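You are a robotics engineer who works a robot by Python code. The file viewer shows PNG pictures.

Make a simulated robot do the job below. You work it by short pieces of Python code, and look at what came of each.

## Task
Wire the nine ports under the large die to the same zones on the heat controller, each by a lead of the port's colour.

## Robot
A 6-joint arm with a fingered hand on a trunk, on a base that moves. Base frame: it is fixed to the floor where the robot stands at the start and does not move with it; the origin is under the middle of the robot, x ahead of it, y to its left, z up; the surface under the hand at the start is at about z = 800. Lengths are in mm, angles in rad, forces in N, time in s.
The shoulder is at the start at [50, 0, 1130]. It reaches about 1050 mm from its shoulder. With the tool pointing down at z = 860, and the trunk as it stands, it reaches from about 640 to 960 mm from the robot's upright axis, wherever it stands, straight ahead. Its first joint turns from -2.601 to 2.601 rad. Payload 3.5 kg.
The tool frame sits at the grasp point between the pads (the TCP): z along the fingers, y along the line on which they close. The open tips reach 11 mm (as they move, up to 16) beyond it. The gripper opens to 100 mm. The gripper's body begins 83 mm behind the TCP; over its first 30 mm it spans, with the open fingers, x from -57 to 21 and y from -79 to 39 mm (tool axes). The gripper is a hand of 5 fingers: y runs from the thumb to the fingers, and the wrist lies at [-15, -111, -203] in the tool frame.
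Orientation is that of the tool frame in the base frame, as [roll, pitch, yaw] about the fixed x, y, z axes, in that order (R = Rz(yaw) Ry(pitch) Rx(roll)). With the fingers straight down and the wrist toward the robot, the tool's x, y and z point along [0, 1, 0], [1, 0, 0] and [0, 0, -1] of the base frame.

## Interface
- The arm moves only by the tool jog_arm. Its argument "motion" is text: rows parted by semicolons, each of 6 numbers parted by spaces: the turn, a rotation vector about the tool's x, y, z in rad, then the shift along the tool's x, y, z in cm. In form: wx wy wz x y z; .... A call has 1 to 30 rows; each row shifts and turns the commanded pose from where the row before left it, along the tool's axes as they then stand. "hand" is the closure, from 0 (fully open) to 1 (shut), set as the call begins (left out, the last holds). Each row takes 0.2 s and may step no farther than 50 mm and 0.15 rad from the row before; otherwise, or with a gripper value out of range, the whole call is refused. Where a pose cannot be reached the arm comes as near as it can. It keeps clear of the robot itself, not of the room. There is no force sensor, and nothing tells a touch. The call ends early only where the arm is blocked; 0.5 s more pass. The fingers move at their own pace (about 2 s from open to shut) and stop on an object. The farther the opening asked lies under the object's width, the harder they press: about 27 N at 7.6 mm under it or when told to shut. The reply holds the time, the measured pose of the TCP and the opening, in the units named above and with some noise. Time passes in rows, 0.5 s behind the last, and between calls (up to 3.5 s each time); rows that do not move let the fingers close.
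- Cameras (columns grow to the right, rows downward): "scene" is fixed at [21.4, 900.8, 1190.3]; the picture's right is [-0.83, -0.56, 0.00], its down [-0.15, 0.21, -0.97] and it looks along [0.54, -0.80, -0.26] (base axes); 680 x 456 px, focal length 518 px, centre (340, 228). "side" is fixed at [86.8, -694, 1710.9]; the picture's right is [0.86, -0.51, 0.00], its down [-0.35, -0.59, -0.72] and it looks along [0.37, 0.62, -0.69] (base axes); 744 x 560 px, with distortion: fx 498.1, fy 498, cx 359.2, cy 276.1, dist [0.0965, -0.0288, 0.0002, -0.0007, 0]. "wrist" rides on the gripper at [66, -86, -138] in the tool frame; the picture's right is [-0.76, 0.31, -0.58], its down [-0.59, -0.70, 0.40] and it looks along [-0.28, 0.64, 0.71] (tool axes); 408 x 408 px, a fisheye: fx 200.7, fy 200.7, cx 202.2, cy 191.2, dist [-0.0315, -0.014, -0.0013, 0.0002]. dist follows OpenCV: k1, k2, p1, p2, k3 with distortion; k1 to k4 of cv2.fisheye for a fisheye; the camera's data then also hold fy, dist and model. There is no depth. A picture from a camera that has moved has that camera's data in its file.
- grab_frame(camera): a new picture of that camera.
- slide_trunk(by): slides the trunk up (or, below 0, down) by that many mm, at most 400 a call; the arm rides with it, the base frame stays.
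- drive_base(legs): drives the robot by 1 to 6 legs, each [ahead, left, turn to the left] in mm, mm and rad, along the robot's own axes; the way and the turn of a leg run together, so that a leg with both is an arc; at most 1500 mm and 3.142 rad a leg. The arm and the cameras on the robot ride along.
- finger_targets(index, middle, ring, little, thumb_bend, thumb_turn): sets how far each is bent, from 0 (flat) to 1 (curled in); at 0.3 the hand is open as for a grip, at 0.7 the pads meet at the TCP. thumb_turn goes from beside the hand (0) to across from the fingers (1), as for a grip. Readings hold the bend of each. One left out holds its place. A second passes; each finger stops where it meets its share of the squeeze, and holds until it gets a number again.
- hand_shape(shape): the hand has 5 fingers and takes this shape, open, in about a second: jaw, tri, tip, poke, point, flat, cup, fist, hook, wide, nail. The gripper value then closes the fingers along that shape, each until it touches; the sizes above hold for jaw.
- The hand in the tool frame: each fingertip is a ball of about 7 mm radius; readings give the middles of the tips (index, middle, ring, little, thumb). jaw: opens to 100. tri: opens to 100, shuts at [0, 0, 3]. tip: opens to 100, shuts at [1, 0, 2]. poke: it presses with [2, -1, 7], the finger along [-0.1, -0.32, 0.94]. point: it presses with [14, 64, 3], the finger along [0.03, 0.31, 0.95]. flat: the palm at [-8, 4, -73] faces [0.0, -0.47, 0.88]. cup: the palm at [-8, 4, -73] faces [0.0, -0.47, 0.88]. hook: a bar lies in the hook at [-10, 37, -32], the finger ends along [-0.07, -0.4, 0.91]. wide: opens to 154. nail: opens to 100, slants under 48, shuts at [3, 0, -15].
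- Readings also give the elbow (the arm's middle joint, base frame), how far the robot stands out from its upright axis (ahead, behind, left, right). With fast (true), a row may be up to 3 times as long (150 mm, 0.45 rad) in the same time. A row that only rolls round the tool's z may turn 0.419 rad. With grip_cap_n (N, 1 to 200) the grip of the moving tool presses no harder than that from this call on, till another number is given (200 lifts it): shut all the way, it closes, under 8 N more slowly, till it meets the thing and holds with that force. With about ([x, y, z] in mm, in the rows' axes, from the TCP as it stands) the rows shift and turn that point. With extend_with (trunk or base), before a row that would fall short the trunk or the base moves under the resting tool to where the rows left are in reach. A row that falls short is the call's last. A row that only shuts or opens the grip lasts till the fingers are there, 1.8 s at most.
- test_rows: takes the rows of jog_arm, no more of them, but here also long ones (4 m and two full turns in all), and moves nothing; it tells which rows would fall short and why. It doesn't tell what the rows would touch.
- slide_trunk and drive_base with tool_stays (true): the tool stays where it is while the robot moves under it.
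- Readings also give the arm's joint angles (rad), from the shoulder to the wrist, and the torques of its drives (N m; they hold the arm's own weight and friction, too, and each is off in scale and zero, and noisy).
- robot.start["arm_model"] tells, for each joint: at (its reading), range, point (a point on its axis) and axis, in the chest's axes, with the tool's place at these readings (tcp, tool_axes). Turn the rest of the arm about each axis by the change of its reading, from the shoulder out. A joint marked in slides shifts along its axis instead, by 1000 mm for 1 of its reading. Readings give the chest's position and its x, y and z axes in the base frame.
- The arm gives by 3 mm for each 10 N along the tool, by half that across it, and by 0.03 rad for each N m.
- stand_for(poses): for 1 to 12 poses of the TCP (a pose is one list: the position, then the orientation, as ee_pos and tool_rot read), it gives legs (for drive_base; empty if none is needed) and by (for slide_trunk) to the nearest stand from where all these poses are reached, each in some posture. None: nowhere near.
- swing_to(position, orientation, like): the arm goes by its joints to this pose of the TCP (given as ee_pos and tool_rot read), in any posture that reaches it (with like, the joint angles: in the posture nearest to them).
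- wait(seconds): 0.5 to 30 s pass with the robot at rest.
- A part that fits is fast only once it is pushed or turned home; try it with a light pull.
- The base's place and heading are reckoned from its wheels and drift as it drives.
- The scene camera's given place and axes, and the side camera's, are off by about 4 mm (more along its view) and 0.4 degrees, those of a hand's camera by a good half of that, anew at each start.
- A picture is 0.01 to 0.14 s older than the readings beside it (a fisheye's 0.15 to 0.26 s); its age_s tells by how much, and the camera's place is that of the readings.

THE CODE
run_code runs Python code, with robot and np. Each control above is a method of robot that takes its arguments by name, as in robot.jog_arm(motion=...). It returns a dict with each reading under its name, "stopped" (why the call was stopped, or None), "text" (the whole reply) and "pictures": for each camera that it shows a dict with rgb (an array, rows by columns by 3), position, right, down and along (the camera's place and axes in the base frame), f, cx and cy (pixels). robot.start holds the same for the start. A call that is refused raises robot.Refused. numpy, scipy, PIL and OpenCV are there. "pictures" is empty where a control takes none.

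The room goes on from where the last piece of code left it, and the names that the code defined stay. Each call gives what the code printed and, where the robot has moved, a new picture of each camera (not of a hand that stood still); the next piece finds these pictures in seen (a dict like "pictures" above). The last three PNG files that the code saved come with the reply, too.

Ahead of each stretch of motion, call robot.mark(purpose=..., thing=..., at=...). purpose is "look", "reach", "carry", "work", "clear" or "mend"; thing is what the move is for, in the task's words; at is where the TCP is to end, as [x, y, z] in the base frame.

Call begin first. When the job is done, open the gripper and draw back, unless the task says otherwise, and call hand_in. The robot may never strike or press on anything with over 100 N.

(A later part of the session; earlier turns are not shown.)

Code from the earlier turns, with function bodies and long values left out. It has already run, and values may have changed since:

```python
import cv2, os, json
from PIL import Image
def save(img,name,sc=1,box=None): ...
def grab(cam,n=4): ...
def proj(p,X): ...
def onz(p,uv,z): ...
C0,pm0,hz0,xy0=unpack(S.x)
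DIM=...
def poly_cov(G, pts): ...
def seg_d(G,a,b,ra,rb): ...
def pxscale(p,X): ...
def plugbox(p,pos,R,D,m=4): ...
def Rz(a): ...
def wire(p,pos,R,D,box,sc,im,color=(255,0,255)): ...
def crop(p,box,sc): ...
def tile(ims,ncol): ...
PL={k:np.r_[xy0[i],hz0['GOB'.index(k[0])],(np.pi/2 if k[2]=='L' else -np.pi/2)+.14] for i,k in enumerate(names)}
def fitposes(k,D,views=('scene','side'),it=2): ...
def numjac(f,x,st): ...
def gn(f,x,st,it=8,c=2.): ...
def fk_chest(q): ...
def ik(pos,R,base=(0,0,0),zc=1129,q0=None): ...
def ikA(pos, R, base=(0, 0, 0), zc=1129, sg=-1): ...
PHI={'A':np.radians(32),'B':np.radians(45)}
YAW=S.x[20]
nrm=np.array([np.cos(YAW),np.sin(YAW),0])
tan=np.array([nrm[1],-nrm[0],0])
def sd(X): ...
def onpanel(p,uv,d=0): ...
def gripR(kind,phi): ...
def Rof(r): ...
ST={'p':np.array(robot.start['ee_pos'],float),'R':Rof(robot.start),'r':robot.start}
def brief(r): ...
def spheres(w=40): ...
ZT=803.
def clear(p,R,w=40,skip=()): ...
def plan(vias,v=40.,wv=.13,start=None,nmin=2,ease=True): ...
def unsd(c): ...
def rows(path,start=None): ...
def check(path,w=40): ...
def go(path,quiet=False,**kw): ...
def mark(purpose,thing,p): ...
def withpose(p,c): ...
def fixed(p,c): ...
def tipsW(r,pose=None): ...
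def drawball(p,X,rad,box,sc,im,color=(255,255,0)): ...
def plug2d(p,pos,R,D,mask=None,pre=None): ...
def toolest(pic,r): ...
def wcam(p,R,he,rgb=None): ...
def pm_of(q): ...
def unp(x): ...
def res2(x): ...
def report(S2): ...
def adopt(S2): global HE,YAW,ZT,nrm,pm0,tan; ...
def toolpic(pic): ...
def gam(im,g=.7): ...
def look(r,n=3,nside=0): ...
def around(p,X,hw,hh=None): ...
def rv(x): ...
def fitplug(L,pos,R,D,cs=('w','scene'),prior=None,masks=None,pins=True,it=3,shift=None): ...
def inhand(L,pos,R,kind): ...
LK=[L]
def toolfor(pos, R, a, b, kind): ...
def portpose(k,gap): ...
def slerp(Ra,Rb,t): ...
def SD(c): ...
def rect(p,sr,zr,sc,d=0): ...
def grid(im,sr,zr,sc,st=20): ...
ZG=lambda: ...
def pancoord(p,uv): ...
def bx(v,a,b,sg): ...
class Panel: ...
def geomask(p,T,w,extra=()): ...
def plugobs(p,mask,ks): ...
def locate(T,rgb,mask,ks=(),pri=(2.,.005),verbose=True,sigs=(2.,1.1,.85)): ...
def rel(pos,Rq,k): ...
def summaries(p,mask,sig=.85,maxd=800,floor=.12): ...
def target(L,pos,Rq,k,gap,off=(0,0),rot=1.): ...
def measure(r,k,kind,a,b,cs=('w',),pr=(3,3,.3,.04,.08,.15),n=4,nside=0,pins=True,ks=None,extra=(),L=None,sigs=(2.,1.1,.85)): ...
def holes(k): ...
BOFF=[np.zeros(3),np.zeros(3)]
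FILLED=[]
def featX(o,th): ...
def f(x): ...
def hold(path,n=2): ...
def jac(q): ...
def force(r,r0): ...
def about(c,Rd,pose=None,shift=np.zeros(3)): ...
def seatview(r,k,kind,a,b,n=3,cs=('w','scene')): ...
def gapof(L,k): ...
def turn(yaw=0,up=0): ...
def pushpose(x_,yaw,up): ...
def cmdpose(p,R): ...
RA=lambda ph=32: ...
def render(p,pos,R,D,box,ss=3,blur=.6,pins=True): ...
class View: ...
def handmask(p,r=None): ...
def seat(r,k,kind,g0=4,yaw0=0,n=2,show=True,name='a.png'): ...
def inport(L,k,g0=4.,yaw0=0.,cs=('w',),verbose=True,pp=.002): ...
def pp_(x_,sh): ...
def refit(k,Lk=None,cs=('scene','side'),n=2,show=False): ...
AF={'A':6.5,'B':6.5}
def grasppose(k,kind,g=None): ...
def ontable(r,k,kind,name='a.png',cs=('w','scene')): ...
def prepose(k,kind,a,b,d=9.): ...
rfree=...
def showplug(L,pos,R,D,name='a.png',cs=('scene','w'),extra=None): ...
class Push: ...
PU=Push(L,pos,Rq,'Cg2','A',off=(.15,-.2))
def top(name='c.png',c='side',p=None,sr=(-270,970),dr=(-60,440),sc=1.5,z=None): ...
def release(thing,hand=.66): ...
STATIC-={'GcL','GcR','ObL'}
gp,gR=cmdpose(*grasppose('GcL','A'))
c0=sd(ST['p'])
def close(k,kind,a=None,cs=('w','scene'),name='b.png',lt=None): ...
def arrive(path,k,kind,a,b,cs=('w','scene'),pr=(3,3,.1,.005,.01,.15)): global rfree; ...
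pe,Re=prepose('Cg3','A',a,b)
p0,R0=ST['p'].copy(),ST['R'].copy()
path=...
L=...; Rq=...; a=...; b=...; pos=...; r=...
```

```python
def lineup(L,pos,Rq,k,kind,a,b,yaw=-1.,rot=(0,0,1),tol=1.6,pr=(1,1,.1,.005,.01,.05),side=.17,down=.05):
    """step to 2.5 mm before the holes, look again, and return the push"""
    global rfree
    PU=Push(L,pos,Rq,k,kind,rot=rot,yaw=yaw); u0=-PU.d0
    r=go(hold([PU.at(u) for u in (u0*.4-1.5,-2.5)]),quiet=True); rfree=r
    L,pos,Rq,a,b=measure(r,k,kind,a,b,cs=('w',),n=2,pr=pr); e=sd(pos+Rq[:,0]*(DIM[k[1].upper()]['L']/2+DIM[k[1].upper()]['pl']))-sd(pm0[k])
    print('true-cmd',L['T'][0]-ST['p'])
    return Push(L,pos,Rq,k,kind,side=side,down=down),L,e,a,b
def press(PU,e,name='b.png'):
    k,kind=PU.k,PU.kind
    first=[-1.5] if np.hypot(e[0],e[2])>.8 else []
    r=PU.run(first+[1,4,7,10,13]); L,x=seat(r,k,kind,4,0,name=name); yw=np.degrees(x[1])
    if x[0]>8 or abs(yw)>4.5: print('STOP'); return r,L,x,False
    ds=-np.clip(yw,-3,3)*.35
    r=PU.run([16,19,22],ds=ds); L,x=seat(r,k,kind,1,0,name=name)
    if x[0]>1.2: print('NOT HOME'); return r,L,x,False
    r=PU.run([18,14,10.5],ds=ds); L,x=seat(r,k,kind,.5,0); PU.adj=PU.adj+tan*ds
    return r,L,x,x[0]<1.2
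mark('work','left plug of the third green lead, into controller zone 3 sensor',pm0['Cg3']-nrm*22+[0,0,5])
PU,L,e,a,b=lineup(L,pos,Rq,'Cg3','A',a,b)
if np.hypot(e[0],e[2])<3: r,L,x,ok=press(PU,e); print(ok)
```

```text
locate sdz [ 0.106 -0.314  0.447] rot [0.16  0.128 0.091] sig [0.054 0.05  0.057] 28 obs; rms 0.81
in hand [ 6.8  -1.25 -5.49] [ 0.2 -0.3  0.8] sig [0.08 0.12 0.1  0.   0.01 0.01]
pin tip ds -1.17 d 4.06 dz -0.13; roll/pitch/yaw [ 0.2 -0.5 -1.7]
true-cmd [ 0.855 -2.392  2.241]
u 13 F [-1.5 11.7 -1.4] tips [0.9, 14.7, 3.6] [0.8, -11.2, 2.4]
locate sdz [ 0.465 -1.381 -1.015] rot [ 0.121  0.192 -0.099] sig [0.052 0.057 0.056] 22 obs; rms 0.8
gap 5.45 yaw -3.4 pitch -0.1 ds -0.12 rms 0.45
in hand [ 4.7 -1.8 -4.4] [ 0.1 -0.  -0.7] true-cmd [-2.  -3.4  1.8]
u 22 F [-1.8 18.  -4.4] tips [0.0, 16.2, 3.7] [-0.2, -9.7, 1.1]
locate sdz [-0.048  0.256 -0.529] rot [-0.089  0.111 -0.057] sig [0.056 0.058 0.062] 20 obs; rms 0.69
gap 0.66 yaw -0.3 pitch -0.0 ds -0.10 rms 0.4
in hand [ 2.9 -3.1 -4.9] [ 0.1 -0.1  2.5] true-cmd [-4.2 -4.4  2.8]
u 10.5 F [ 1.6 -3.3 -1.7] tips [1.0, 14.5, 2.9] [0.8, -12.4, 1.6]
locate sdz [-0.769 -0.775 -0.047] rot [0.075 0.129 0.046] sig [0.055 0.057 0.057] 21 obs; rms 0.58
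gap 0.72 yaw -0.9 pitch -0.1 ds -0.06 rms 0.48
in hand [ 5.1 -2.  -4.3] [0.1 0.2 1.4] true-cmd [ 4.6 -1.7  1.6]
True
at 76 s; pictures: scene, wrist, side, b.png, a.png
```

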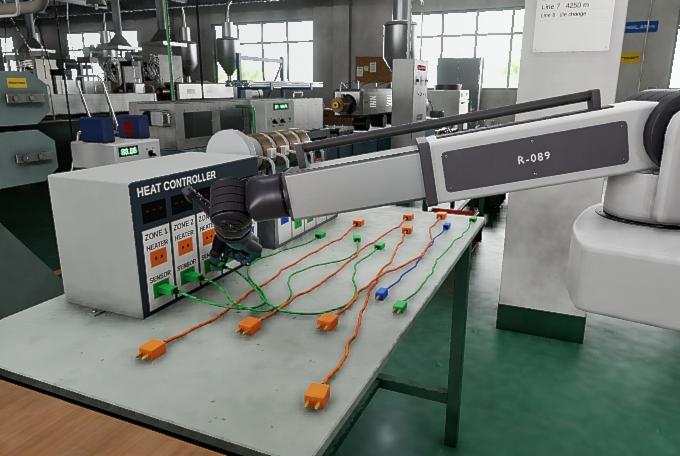

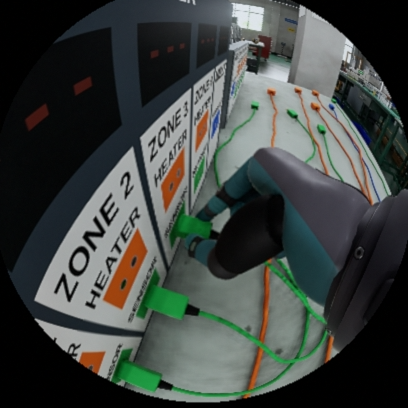

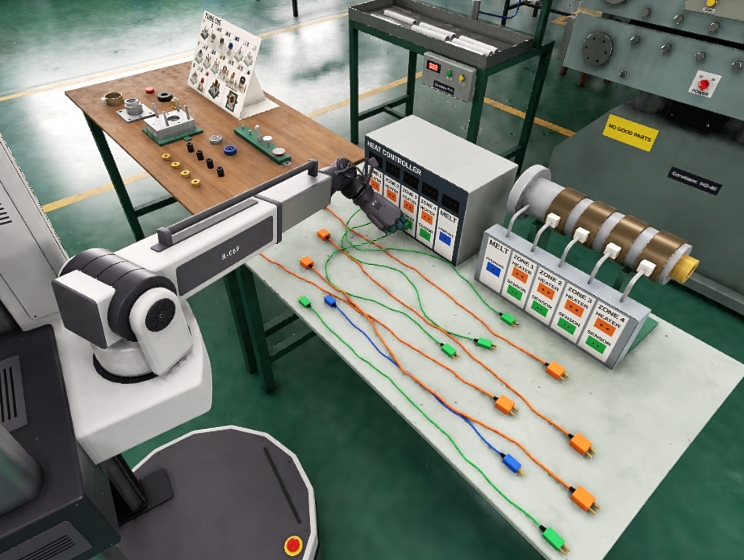

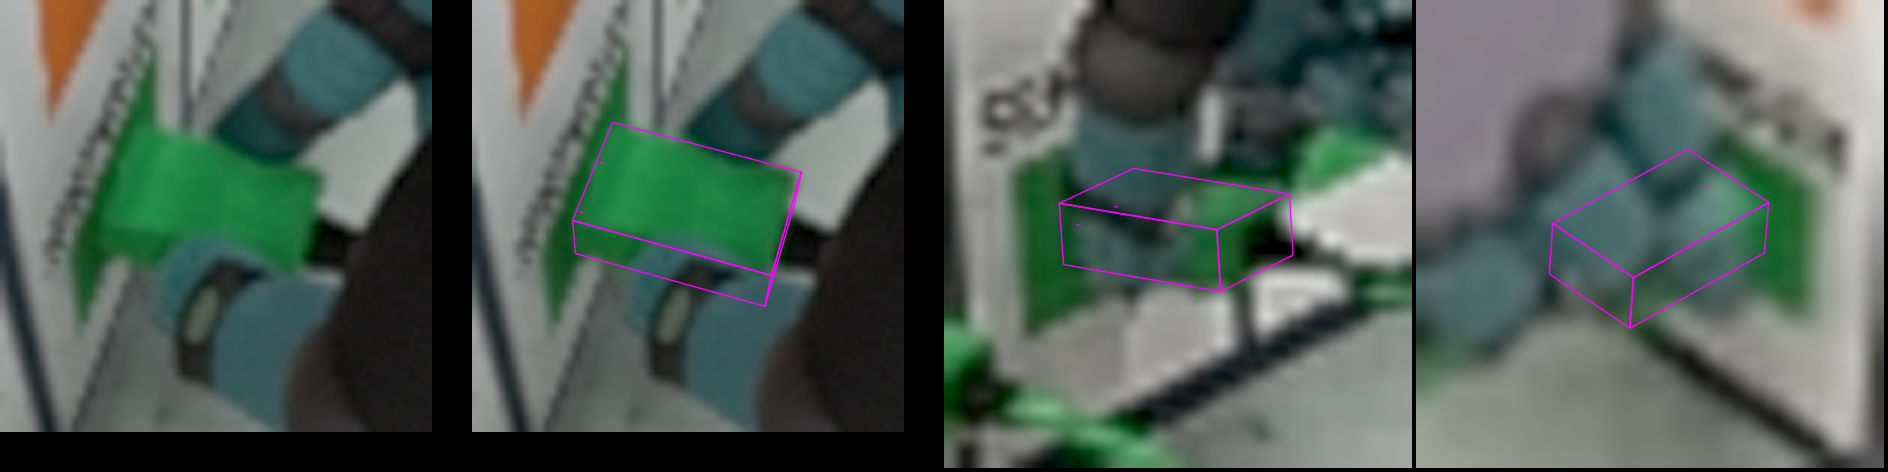

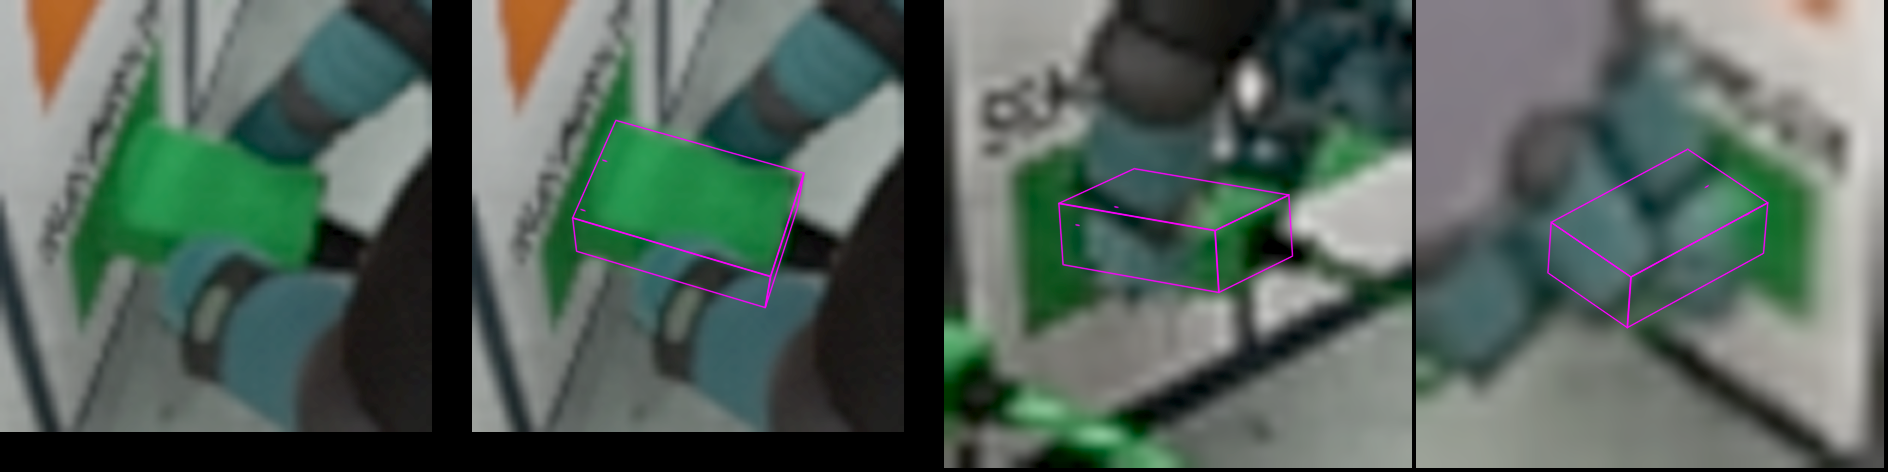

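```python
Lk={c:fixed(grab(c,3),c) for c in ('scene','side')}
PL['GbR']=np.r_[SD([550,152,ZT+5]),YAW-np.pi/2+np.radians(25)]
for k in ('GaR','GbR','GcR','OaR','ObR','OcR','OdR','BaR','GdR'): refit(k,Lk)
top(p=Lk['side'])
print('pillar',onz(C0['scene'],(540,338),0),onz(C0['scene'],(497,328),0),onz(C0['scene'],(585,343),0))
def wristof(p,R): return p+R@np.array([-15,-111,-203.])
def insertpose(k,kind,u=13.3):
    return toolfor(*portpose(k,13.3-u),np.array([6.5,0,-5.]),np.zeros(3),kind)
needR=[grasppose(k,'B') for k in ('GaR','GbR','GcR','OaR','ObR','OcR','OdR','BaR','GdR')]
needR+=[(p+[0,0,60],R) for p,R in needR]+[insertpose(k,'B',23) for k in ('Db0','Dg1','Dg4','Do1','Do4')]
needL=[grasppose(k,'A') for k in ('OaL','ObL','OdL','BaL','GdL')]
needL+=[(p+[0,0,40],R) for p,R in needL]+[insertpose(k,'A',23) for k in ('Cb0','Cg4','Co1','Co4')]
def best(need,zs=(1130,1170,1205)):
    Wc_=np.array([wristof(*t_) for t_ in need])
    for z in zs:
        bb=None
        for x_ in range(-300,120,10):
            for y_ in range(-500,400,10):
                d=np.linalg.norm(Wc_-[x_+51,y_,z],axis=1); m=min(d.min()-480,811-d.max())
                if bb is None or m>bb[0]: bb=(round(m,1),x_,y_,z)
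        print(bb)
best(needR); best(needL); best(needL+[grasppose('OcL','A')])
```

```text
GaR moved [-0.1 -0. ] 0.8 now [538.   51.4 805.5] -89.6
GbR moved [-1.4  0.8] 0.1 now [549.  153.2 805.5] -64.9
GcR moved [ 0.1 -1.2] -0.4 now [509.9 230.9 805.5] -90.4
OaR moved [0.  0.1] 0.0 now [695.8  98.5 808.2] -89.0
ObR moved [0.  0.2] -0.1 now [821.4 211.2 808.2] -91.0
OcR moved [0.  0.2] -0.1 now [678.1 251.1 808.2] -83.5
OdR moved [0.4 0.4] -0.1 now [878.6 300.  808.2] -89.0
BaR moved [0.  0.1] 0.0 now [762.5 342.1 806.9] -89.5
GdR moved [-0.1  0.6] -0.2 now [882.4 395.  805.5] -90.0
pillar [  501.553 -1570.497     0.   ] [  711.485 -1560.719     0.   ] [  308.965 -1638.78      0.   ]
(np.float64(-17.9), -70, -290, 1130)
(np.float64(-16.2), -60, -280, 1170)
(np.float64(-13.9), -50, -280, 1205)
(np.float64(64.1), -100, 390, 1130)
(np.float64(67.3), -90, 390, 1170)
(np.float64(69.4), -80, 390, 1205)
(np.float64(5.6), -190, 160, 1130)
(np.float64(10.6), -180, 160, 1170)
(np.float64(15.8), -160, 140, 1205)
at 76 s; pictures: c.png
```

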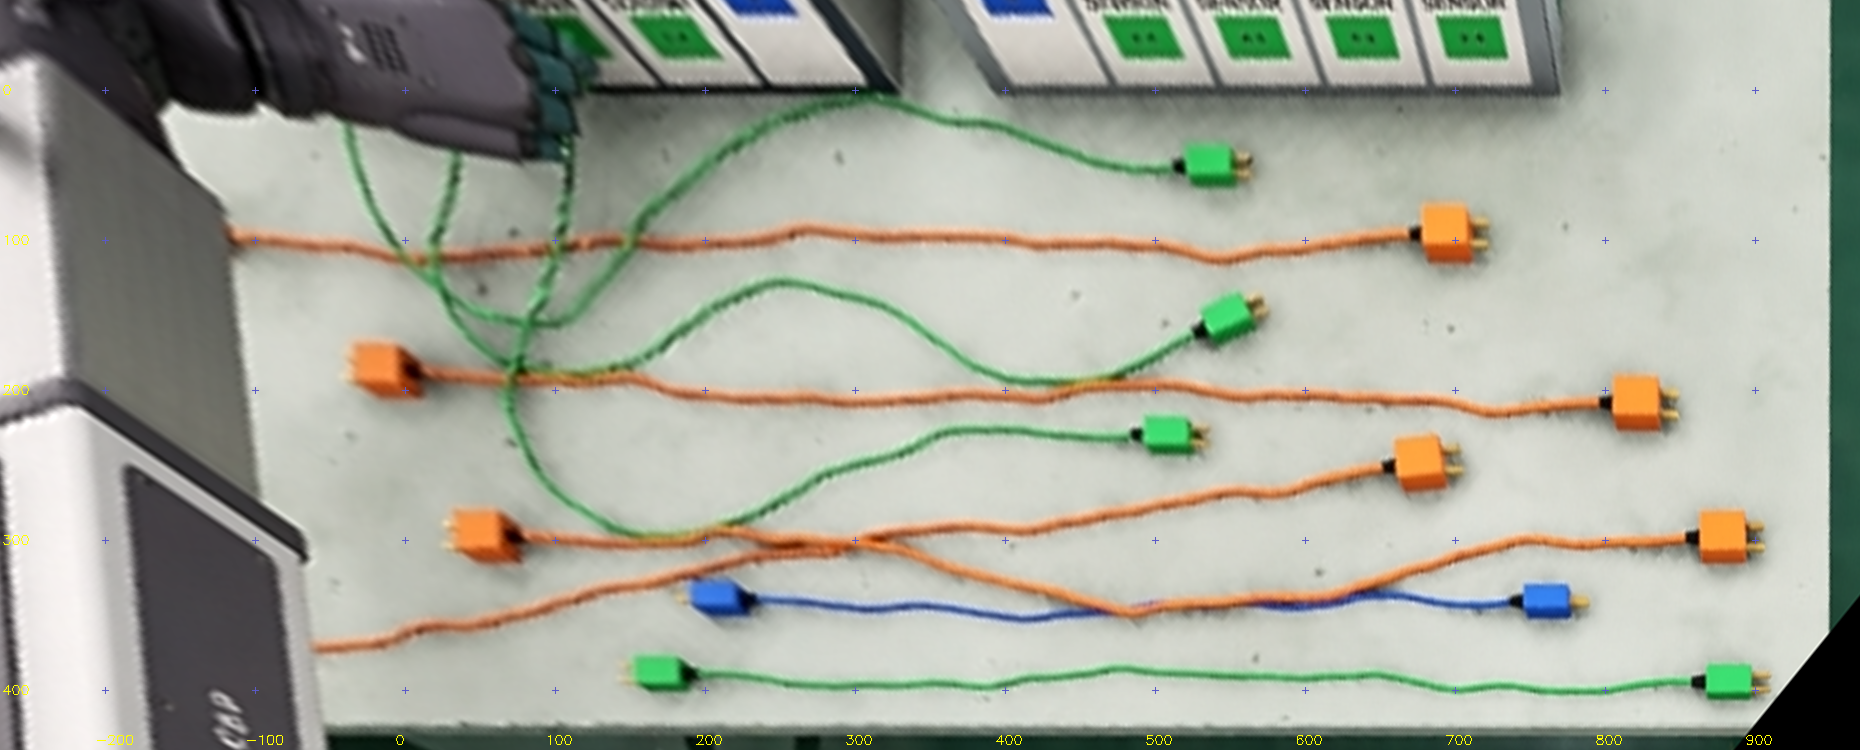

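```python
Wc=L['w']; T=L['T']; ims=[]
for ph in (30,42,52):
    G=T[1]@gripR('B',np.radians(ph)).T; pos=T[0]+G@np.array([6.5,0,-5.5]); bb=np.array([150,190,260,300])
    im=gam(crop(Wc,bb,6),.6); wire(Wc,pos,G,DIM['G'],bb,6,im)
    for gap in (22,):
        q=(proj(Wc,pos+np.array([[15+gap,a_,b_] for a_,b_ in((-20,-14),(20,-14),(20,14),(-20,14))])@G.T)-bb[:2])*6; cv2.polylines(im,[q.astype(np.int32)],True,(255,255,0),1)
    ims.append(im)
Image.fromarray(tile(ims,3)).save('a.png')
for k in ('GaR','GbR','GcR','BaR','OaR','OcR','GdR','ObR','OdR'):
    p_,R_=grasppose(k,'B'); print(k,ikA(p_,R_,base=(-25,-190,0),zc=1205).round(2),ikA(p_+[0,0,30],R_,base=(-25,-190,0),zc=1205)[3].round(3),{a_:b_ for a_,b_ in clear(p_,R_,36).items() if b_[0]<30})
for k in ('Db0','Dg1','Dg2','Dg3','Dg4','Do1','Do2','Do3','Do4'):
    p_,R_=insertpose(k,'B',23); print(k,ikA(p_,R_,base=(-25,-190,0),zc=1205).round(3),{a_:b_ for a_,b_ in clear(*insertpose(k,'B',16),14).items() if b_[0]<40})
```

```text
GaR [-0.19  1.23  0.    0.22 -0.98 -0.7   0.36] 0.213 {'diebox': (9.6, 6), 'table': (1.3, 4)}
GbR [-0.06  1.15  0.    0.09 -0.56 -0.26 -0.33] 0.079 {'table': (1.3, 4)}
GcR [-0.25  1.12  0.    0.06 -1.1  -0.71  0.56] 0.047 {'table': (1.3, 4)}
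BaR [ 0.35  1.08  0.    0.01 -0.8  -0.21 -0.08] -0.004 {'table': (2.0, 4)}
OaR [ 0.06  1.22  0.    0.19 -0.87 -0.5   0.11] 0.184 {'table': (2.0, 4)}
OcR [ 0.13  1.11  0.    0.05 -0.89 -0.31  0.07] 0.034 {'table': (2.0, 4)}
GdR [ 0.63  1.11  0.    0.04  0.37 -0.18 -1.4 ] 0.026 {'table': (1.3, 4)}
ObR [ 0.32  1.19  0.    0.14 -0.66 -0.33 -0.2 ] 0.13 {'table': (2.0, 4)}
OdR [ 0.5   1.16  0.    0.1  -0.1  -0.22 -0.87] 0.088 {'table': (2.0, 4)}
Db0 [ 0.017  1.334  0.     0.242  0.964 -1.004 -2.43 ] {'diebox': (7.4, 10), 'cond': (33.5, 10)}
Dg1 [ 0.113  1.302  0.     0.265  0.987 -1.064 -2.521] {'diebox': (7.3, 10), 'table': (36.6, 4)}
Dg2 [ 0.204  1.311  0.     0.288  0.984 -1.141 -2.567] {'diebox': (7.3, 10), 'table': (36.6, 4)}
Dg3 [ 0.288  1.32   0.     0.316  0.978 -1.214 -2.608] {'diebox': (7.3, 10), 'table': (36.6, 4)}
Dg4 [ 0.366  1.33   0.     0.348  0.971 -1.282 -2.644] {'diebox': (7.3, 10), 'table': (36.6, 4)}
Do1 [ 0.113  1.379  0.     0.252  0.953 -1.107 -2.449] {'diebox': (7.7, 10), 'cond': (22.3, 10)}
Do2 [ 0.204  1.385  0.     0.275  0.957 -1.183 -2.5  ] {'diebox': (7.7, 10), 'cond': (22.3, 10)}
Do3 [ 0.288  1.392  0.     0.303  0.958 -1.255 -2.545] {'diebox': (7.7, 10), 'cond': (22.3, 10)}
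Do4 [ 0.366  1.399  0.     0.336  0.955 -1.322 -2.585] {'diebox': (7.7, 10), 'cond': (22.3, 10)}
at 76 s; pictures: a.png
```

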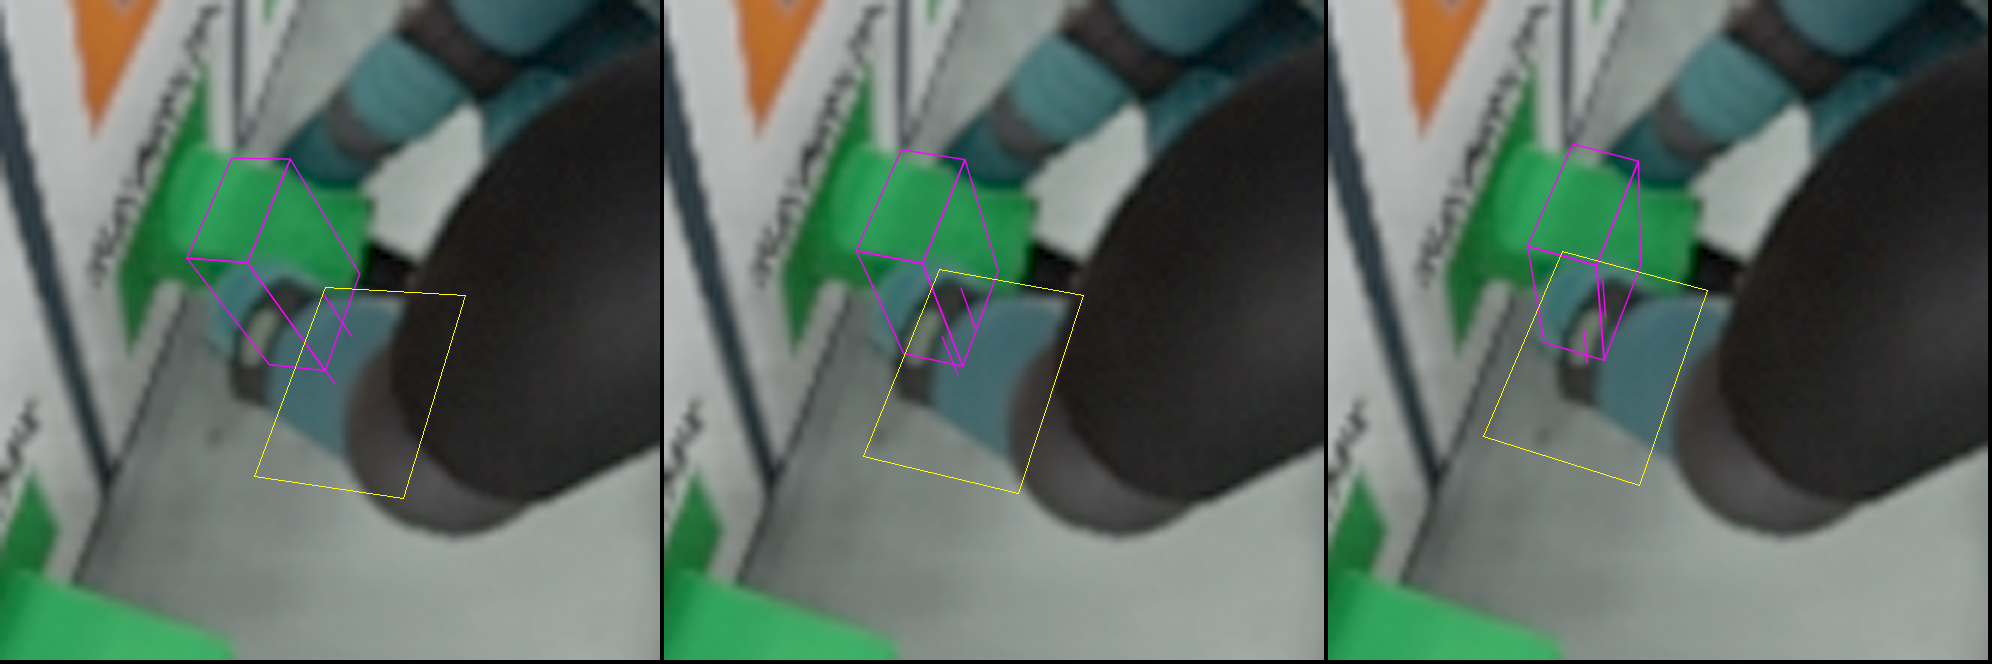

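```python
COFF=np.array([1.0,-2.6,1.0])
def ontable(r,k,kind,name='a.png',cs=('w','scene'),loc=False):
    L=look(r,2,2 if 'side' in cs else 0); LK.append(L); D=DIM[k[0]]
    Te=((ST['p']+COFF+np.array(r['ee_pos'])+BOFF[0]+[.7,.6,0])/2,ST['R']); g=PL[k]; Wc=wcam(*Te,HE,L['w']['rgb'])
    if loc:
        ex=[(g[:3],24)]+[(pm0[j]-nrm*d_,rr_) for j in FILLED for d_,rr_ in((8,19),(24,19),(45,10))]
        Te,ob=locate(Te,L['w']['rgb'],geomask(Wc,Te,10,ex),STATIC-{k},pri=(1.5,.003)); print('true-cmd',(Te[0]-ST['p']).round(1))
    L['T']=Te; L['w']=wcam(*Te,HE,L['w']['rgb'])
    pos,Rq,x,sg=fitplug(L,g[:3],Rz(g[3]),D,cs=('w',),prior=[6,6,.02,.001,.001,.3]); a,b=inhand(L,pos,Rq,kind)
    pos2,Rq2,x2,sg2=fitplug(L,pos,Rq,D,cs=('w',),prior=[6,6,6,.001,.001,.3]); a2,b2=inhand(L,pos2,Rq2,kind)
    print('plug in grip frame',a.round(1),np.degrees(b).round(1),'| free depth',a2.round(1),'| vs known',x[:2].round(1),np.degrees(x[5]).round(1)); showplug(L,pos,Rq,D,name=name,cs=cs)
    L['plug']=(pos,Rq); L['k']=k; return L,a,b
release('left plug of the third green lead',hand=.68)
gp,gR=cmdpose(*grasppose('GaR','B')); c0=sd(ST['p']); R0=ST['R'].copy()
mark('reach','right plug of the first green lead',gp)
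path=plan([(SD(c0+[2,25,36]),slerp(R0,gR,.03)),(SD([340,125,925]),slerp(R0,gR,.6)),(gp+[0,0,55]-nrm*18-tan*12,gR),(gp+[0,0,22]-nrm*3,gR),(gp,gR)],v=38)
print([ikA(*t_).round(2).tolist() for t_ in path[::4]])
if check(path,32):
    r=go(hold(path)); L,a,b=ontable(r,'GaR','B',cs=('w','scene','side'),loc=True); save(L['w']['rgb'],'b.png',3)
```

```text
[[-0.51, 1.4, 0.0, 0.18, -0.87, -1.27, 2.35], [-0.44, 1.47, 0.0, 0.1, -0.9, -1.23, 1.8], [-0.27, 1.49, 0.0, 0.05, -0.88, -1.05, 1.18], [-0.09, 1.48, 0.0, 0.06, -0.8, -0.84, 0.52], [0.08, 1.41, 0.0, 0.13, -0.65, -0.64, -0.13]]
20 rows; clearance {'ctl': (23.3, 0, 0), 'diebox': (10.1, 6, 19), 'cond': (47.7, 17, 17), 'table': (0.3, 4, 19)} every row is in reach
t 81.3 stopped None ee [806.4, -170.0, 812.3] w 29.6 q [0.11, 1.325, 0.0, 0.168, -0.703, -0.548, -0.084] chest [-0.8, 0.6, 1129.6]
  tips [[-0.5, 23.2, 4.7], [-9.4, -13.2, -32.0], [-24.0, -16.9, -41.0], [-33.0, -15.4, -48.5], [-0.4, -24.4, 2.2]] bend [0.55, 0.91, 0.94, 0.96, 0.56, 1.0] tau [-0.03, 17.62, 1.04, -6.1, -0.14, 0.45, 0.26]
  meas-cmd [-1.5 -3.9  2.3] rot deg [ 0.03 -0.15 -0.1 ]
locate sdz [-0.459 -0.352 -1.579] rot [ 0.132  0.022 -0.114] sig [0.327 0.13  0.15 ] 9 obs; rms 0.53
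true-cmd [ 0.4 -2.4  0.1]
plug in grip frame [ 8.   0.3 -4.5] [ 0.  -0.1  2.1] | free depth [ 8.   0.3 -4.5] | vs known [1.3 0.7] 2.0
at 81 s; pictures: scene, wrist, side, a.png, b.png
```

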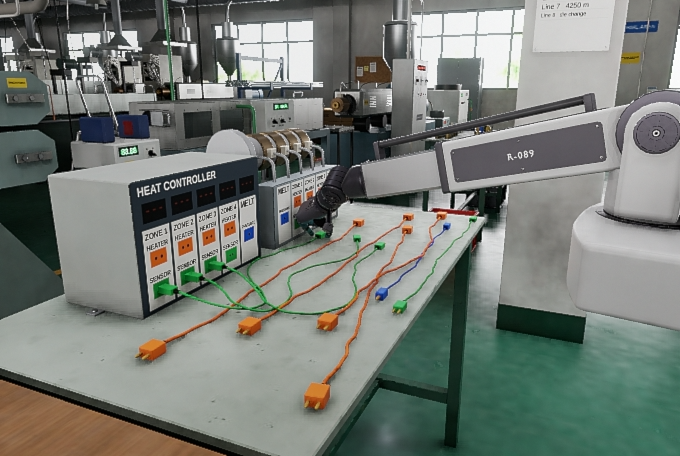

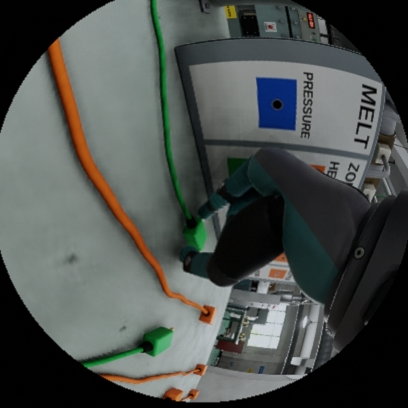

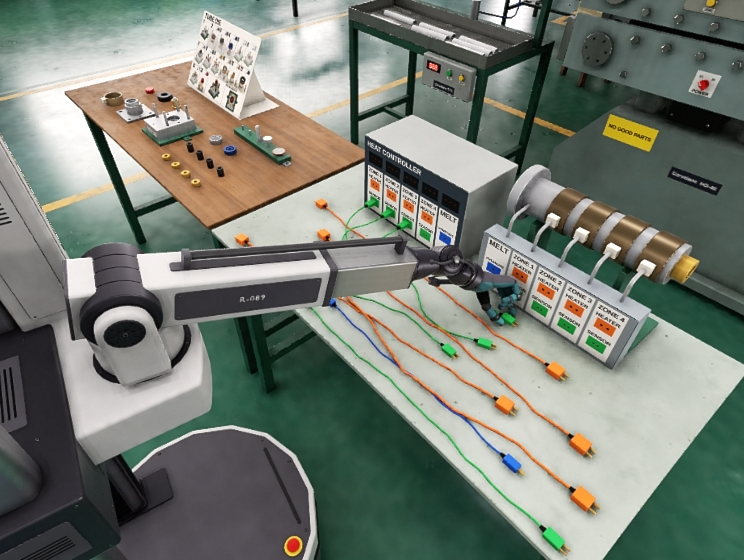

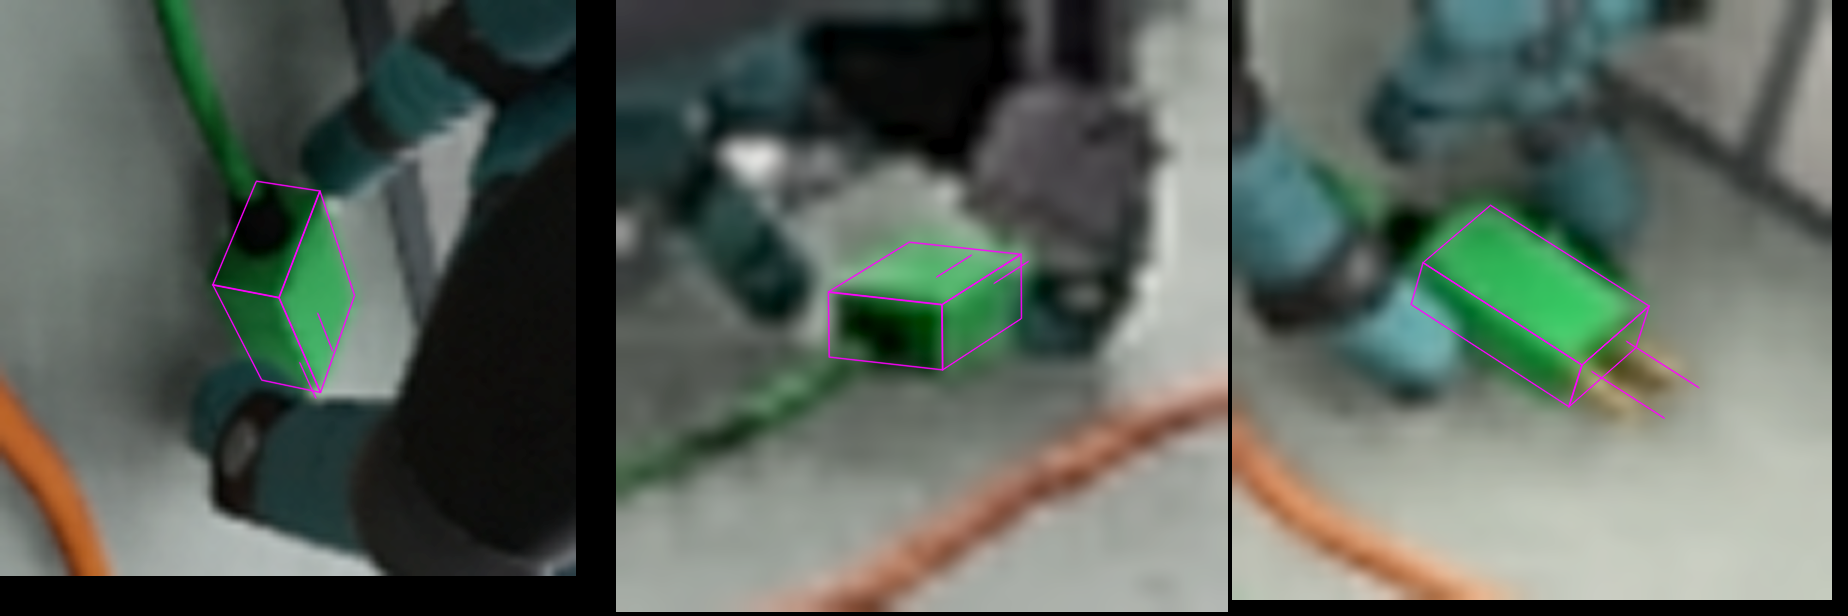

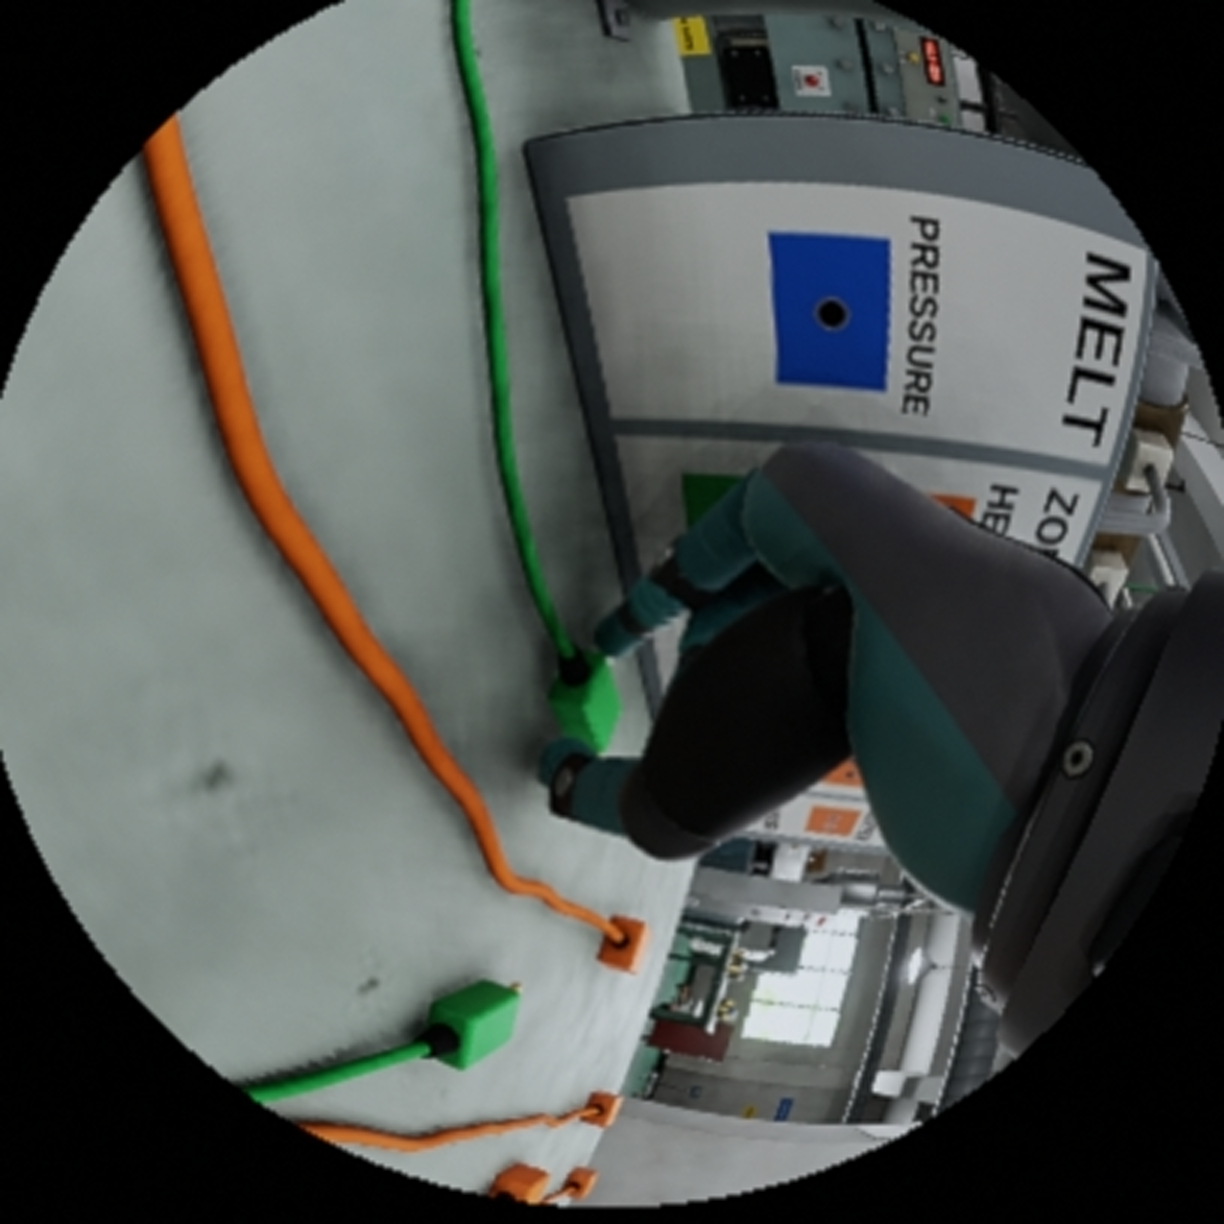

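```python
STATIC-={'GaR'}
r=go([(ST['p'],ST['R'])]*2,hand=1.,quiet=True); print('closed w',r['width'],r['fingertips'][0],r['fingertips'][4])
L,a,b=ontable(r,'GaR','B',cs=('w','scene','side'),loc=True,name='b.png'); Ltab=L
for cs in (('side',),('side','scene'),('side','w')):
    pos,Rq,x,sg=fitplug(L,PL['GaR'][:3],Rz(PL['GaR'][3]),DIM['G'],cs=cs,prior=[6,6,.02,.001,.001,.3]); a1,b1=inhand(L,pos,Rq,'B'); print(cs,a1.round(2),np.degrees(b1).round(1),x[:2],np.degrees(x[5]))
showplug(L,pos,Rq,DIM['G'],cs=('w','scene','side'))
```

```text
closed w 15.3 [0.8, 13.5, 2.2] [0.3, -14.2, 1.9]
locate sdz [-1.179  0.093 -1.575] rot [ 0.17  -0.003 -0.107] sig [0.328 0.131 0.15 ] 9 obs; rms 0.57
true-cmd [ 0.4 -1.7  0.2]
plug in grip frame [ 9.4  1.5 -4.6] [-0.  -0.2 -2.6] | free depth [ 9.4  1.5 -4.6] | vs known [1.9 2.1] -2.7
('side',) [ 7.55  0.28 -4.65] [-0.  -0.2 -1.9] [0.055 0.853] -1.985683827886955
('side', 'scene') [ 7.76  0.72 -4.64] [-0.  -0.2 -3.5] [0.273 1.297] -3.606382314872557
('side', 'w') [ 8.28  0.93 -4.64] [-0.  -0.2 -3.2] [0.794 1.498] -3.3386011334885177
at 84 s; pictures: scene, wrist, side, b.png, a.png
```

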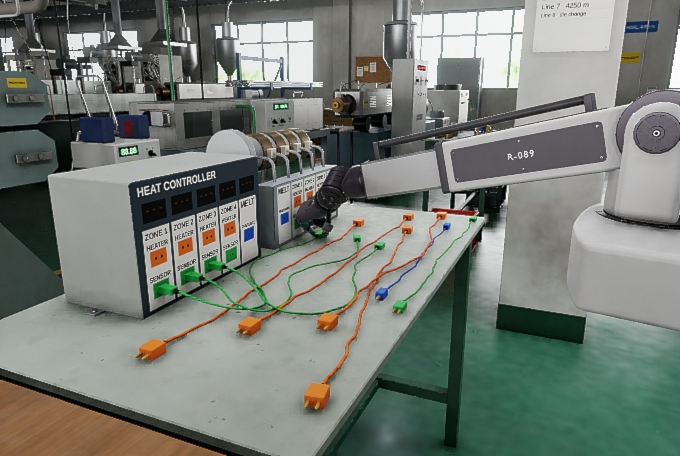

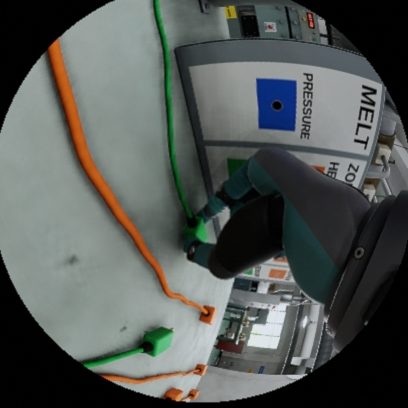

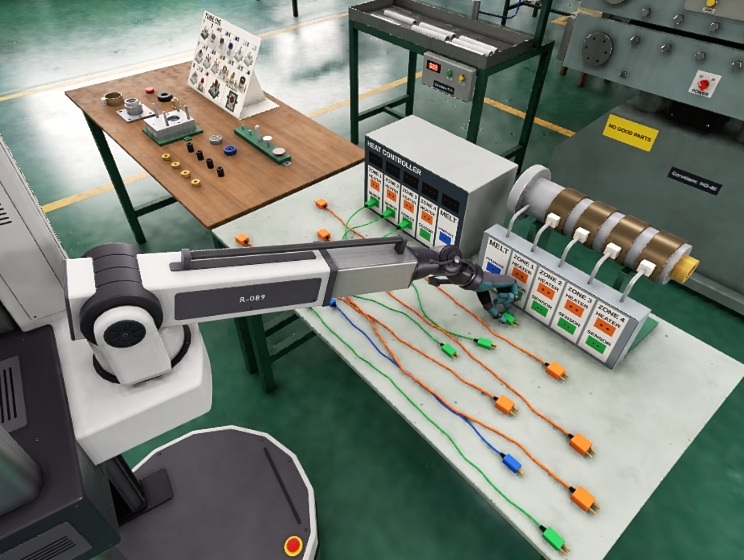

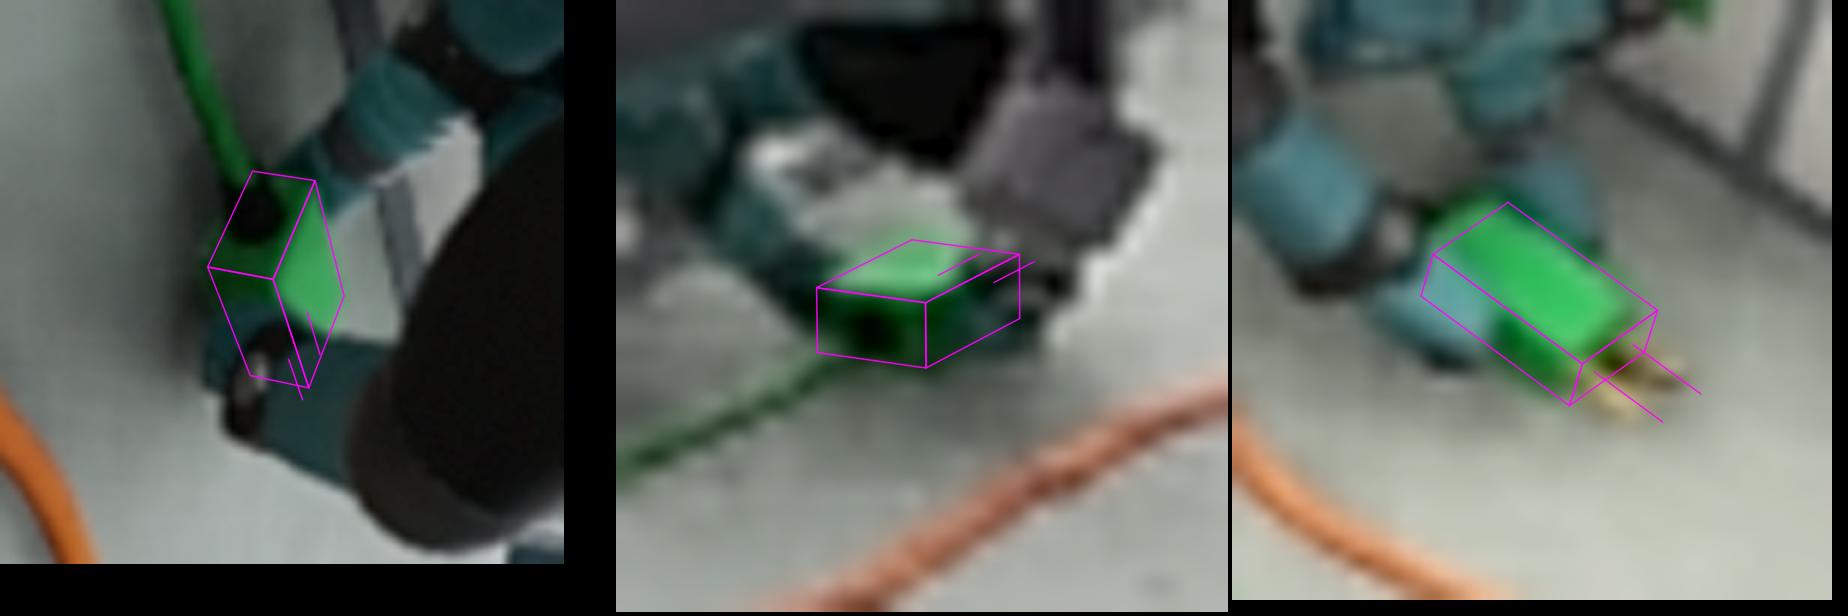

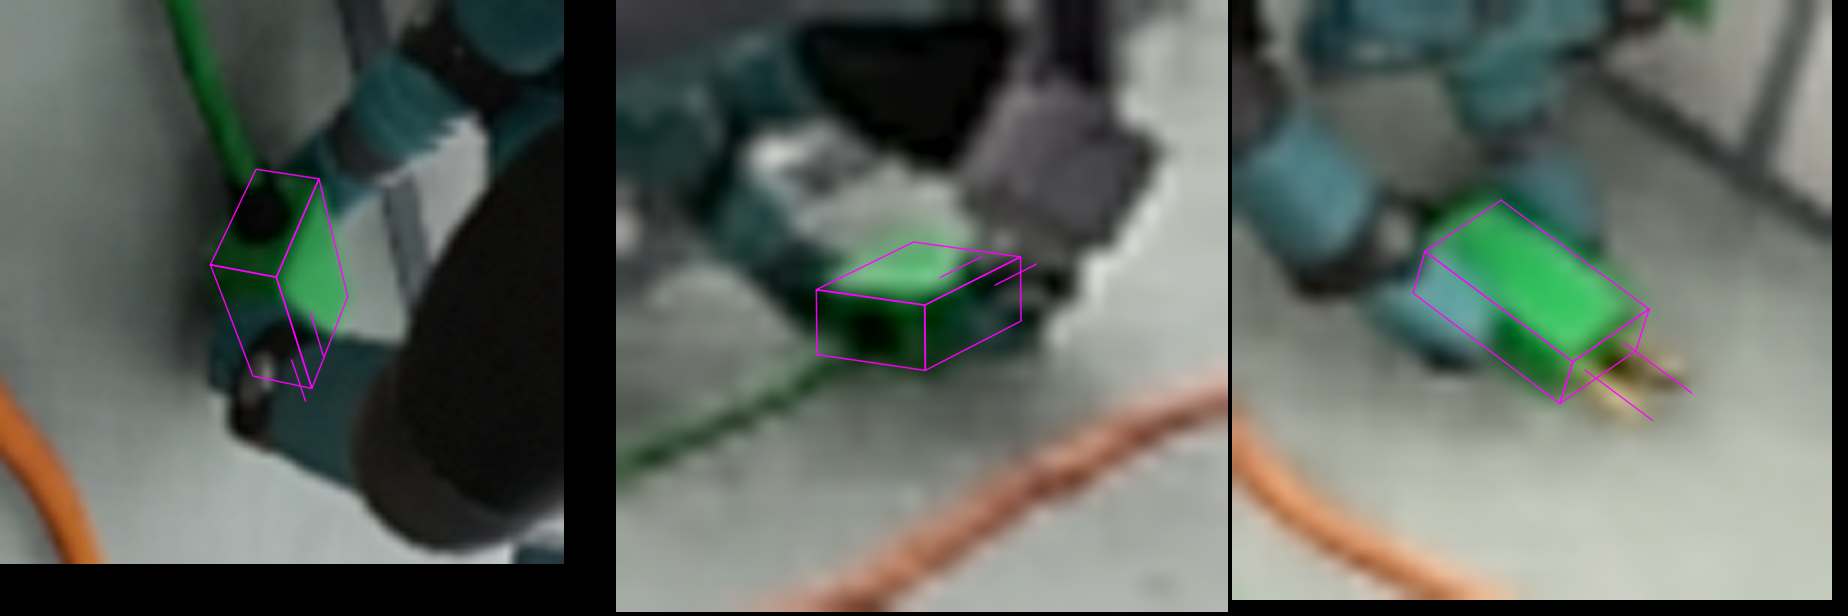

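```python
aw,bw=a.copy(),b.copy(); at=np.array([7.7,.5,-4.6]); bt=np.radians([0,0,-2.7])
pe,Re=prepose('Dg1','B',at,bt,10.); p0,R0=ST['p'].copy(),ST['R'].copy(); c0=sd(p0)
mark('carry','right plug of the first green lead, to die zone 1 sensor',pe)
path=plan([(SD(c0+[-2,8,26]),R0),(SD([520,88,862]),slerp(R0,Re,.55)),(pe-nrm*14+[0,0,1],Re),(pe,Re)],v=30)
if check(path,18):
    r=go(hold(path),quiet=True); rfree=r; print('w',r['width'],'tips',r['fingertips'][0],r['fingertips'][4],'q',r['joint angles'])
    L,pos,Rq,a,b=measure(r,'Dg1','B',aw,bw,cs=('w',),n=3,nside=3,pr=(.1,3,3,.005,.03,.15))
    print('true-cmd',L['T'][0]-ST['p']); G=L['T'][1]@gripR('B',PHI['B']).T
    post,Rt=L['T'][0]+G@(a-aw+at),G@rv(b-bw+bt); print('unbiased:',rel(post,Rt,'Dg1'))
    showplug(L,post,Rt,DIM['G'],cs=('w','scene','side'),extra=holes('Dg1')); save(L['w']['rgb'],'b.png',3)
```

```text
16 rows; clearance {'diebox': (14.0, 6, 0), 'cond': (56.3, 17, 1), 'table': (14.2, 4, 0)} every row is in reach
w 10.8 tips [0.9, 12.1, 2.4] [2.2, -16.5, 2.6] q [0.405, 1.398, 0.0, 0.253, 0.953, -1.393, -2.634]
locate sdz [-0.41  -0.204 -0.551] rot [ 0.159 -0.279  0.161] sig [0.161 0.071 0.086] 20 obs; rms 1.85
in hand [ 9.32 -0.51 -5.29] [-0.1 -0.6 -3.1] sig [0.1  0.45 0.25 0.   0.01 0.03]
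pin tip ds 1.09 d 6.81 dz -4.53; roll/pitch/yaw [ 0.2 -0.8 -0.4]
true-cmd [ 2.486 -2.339 -3.273]
unbiased: pin tip ds 2.26 d 8.47 dz -4.58; roll/pitch/yaw [ 0.2 -0.6 -0.5]
at 88 s; pictures: scene, wrist, side, a.png, b.png
```

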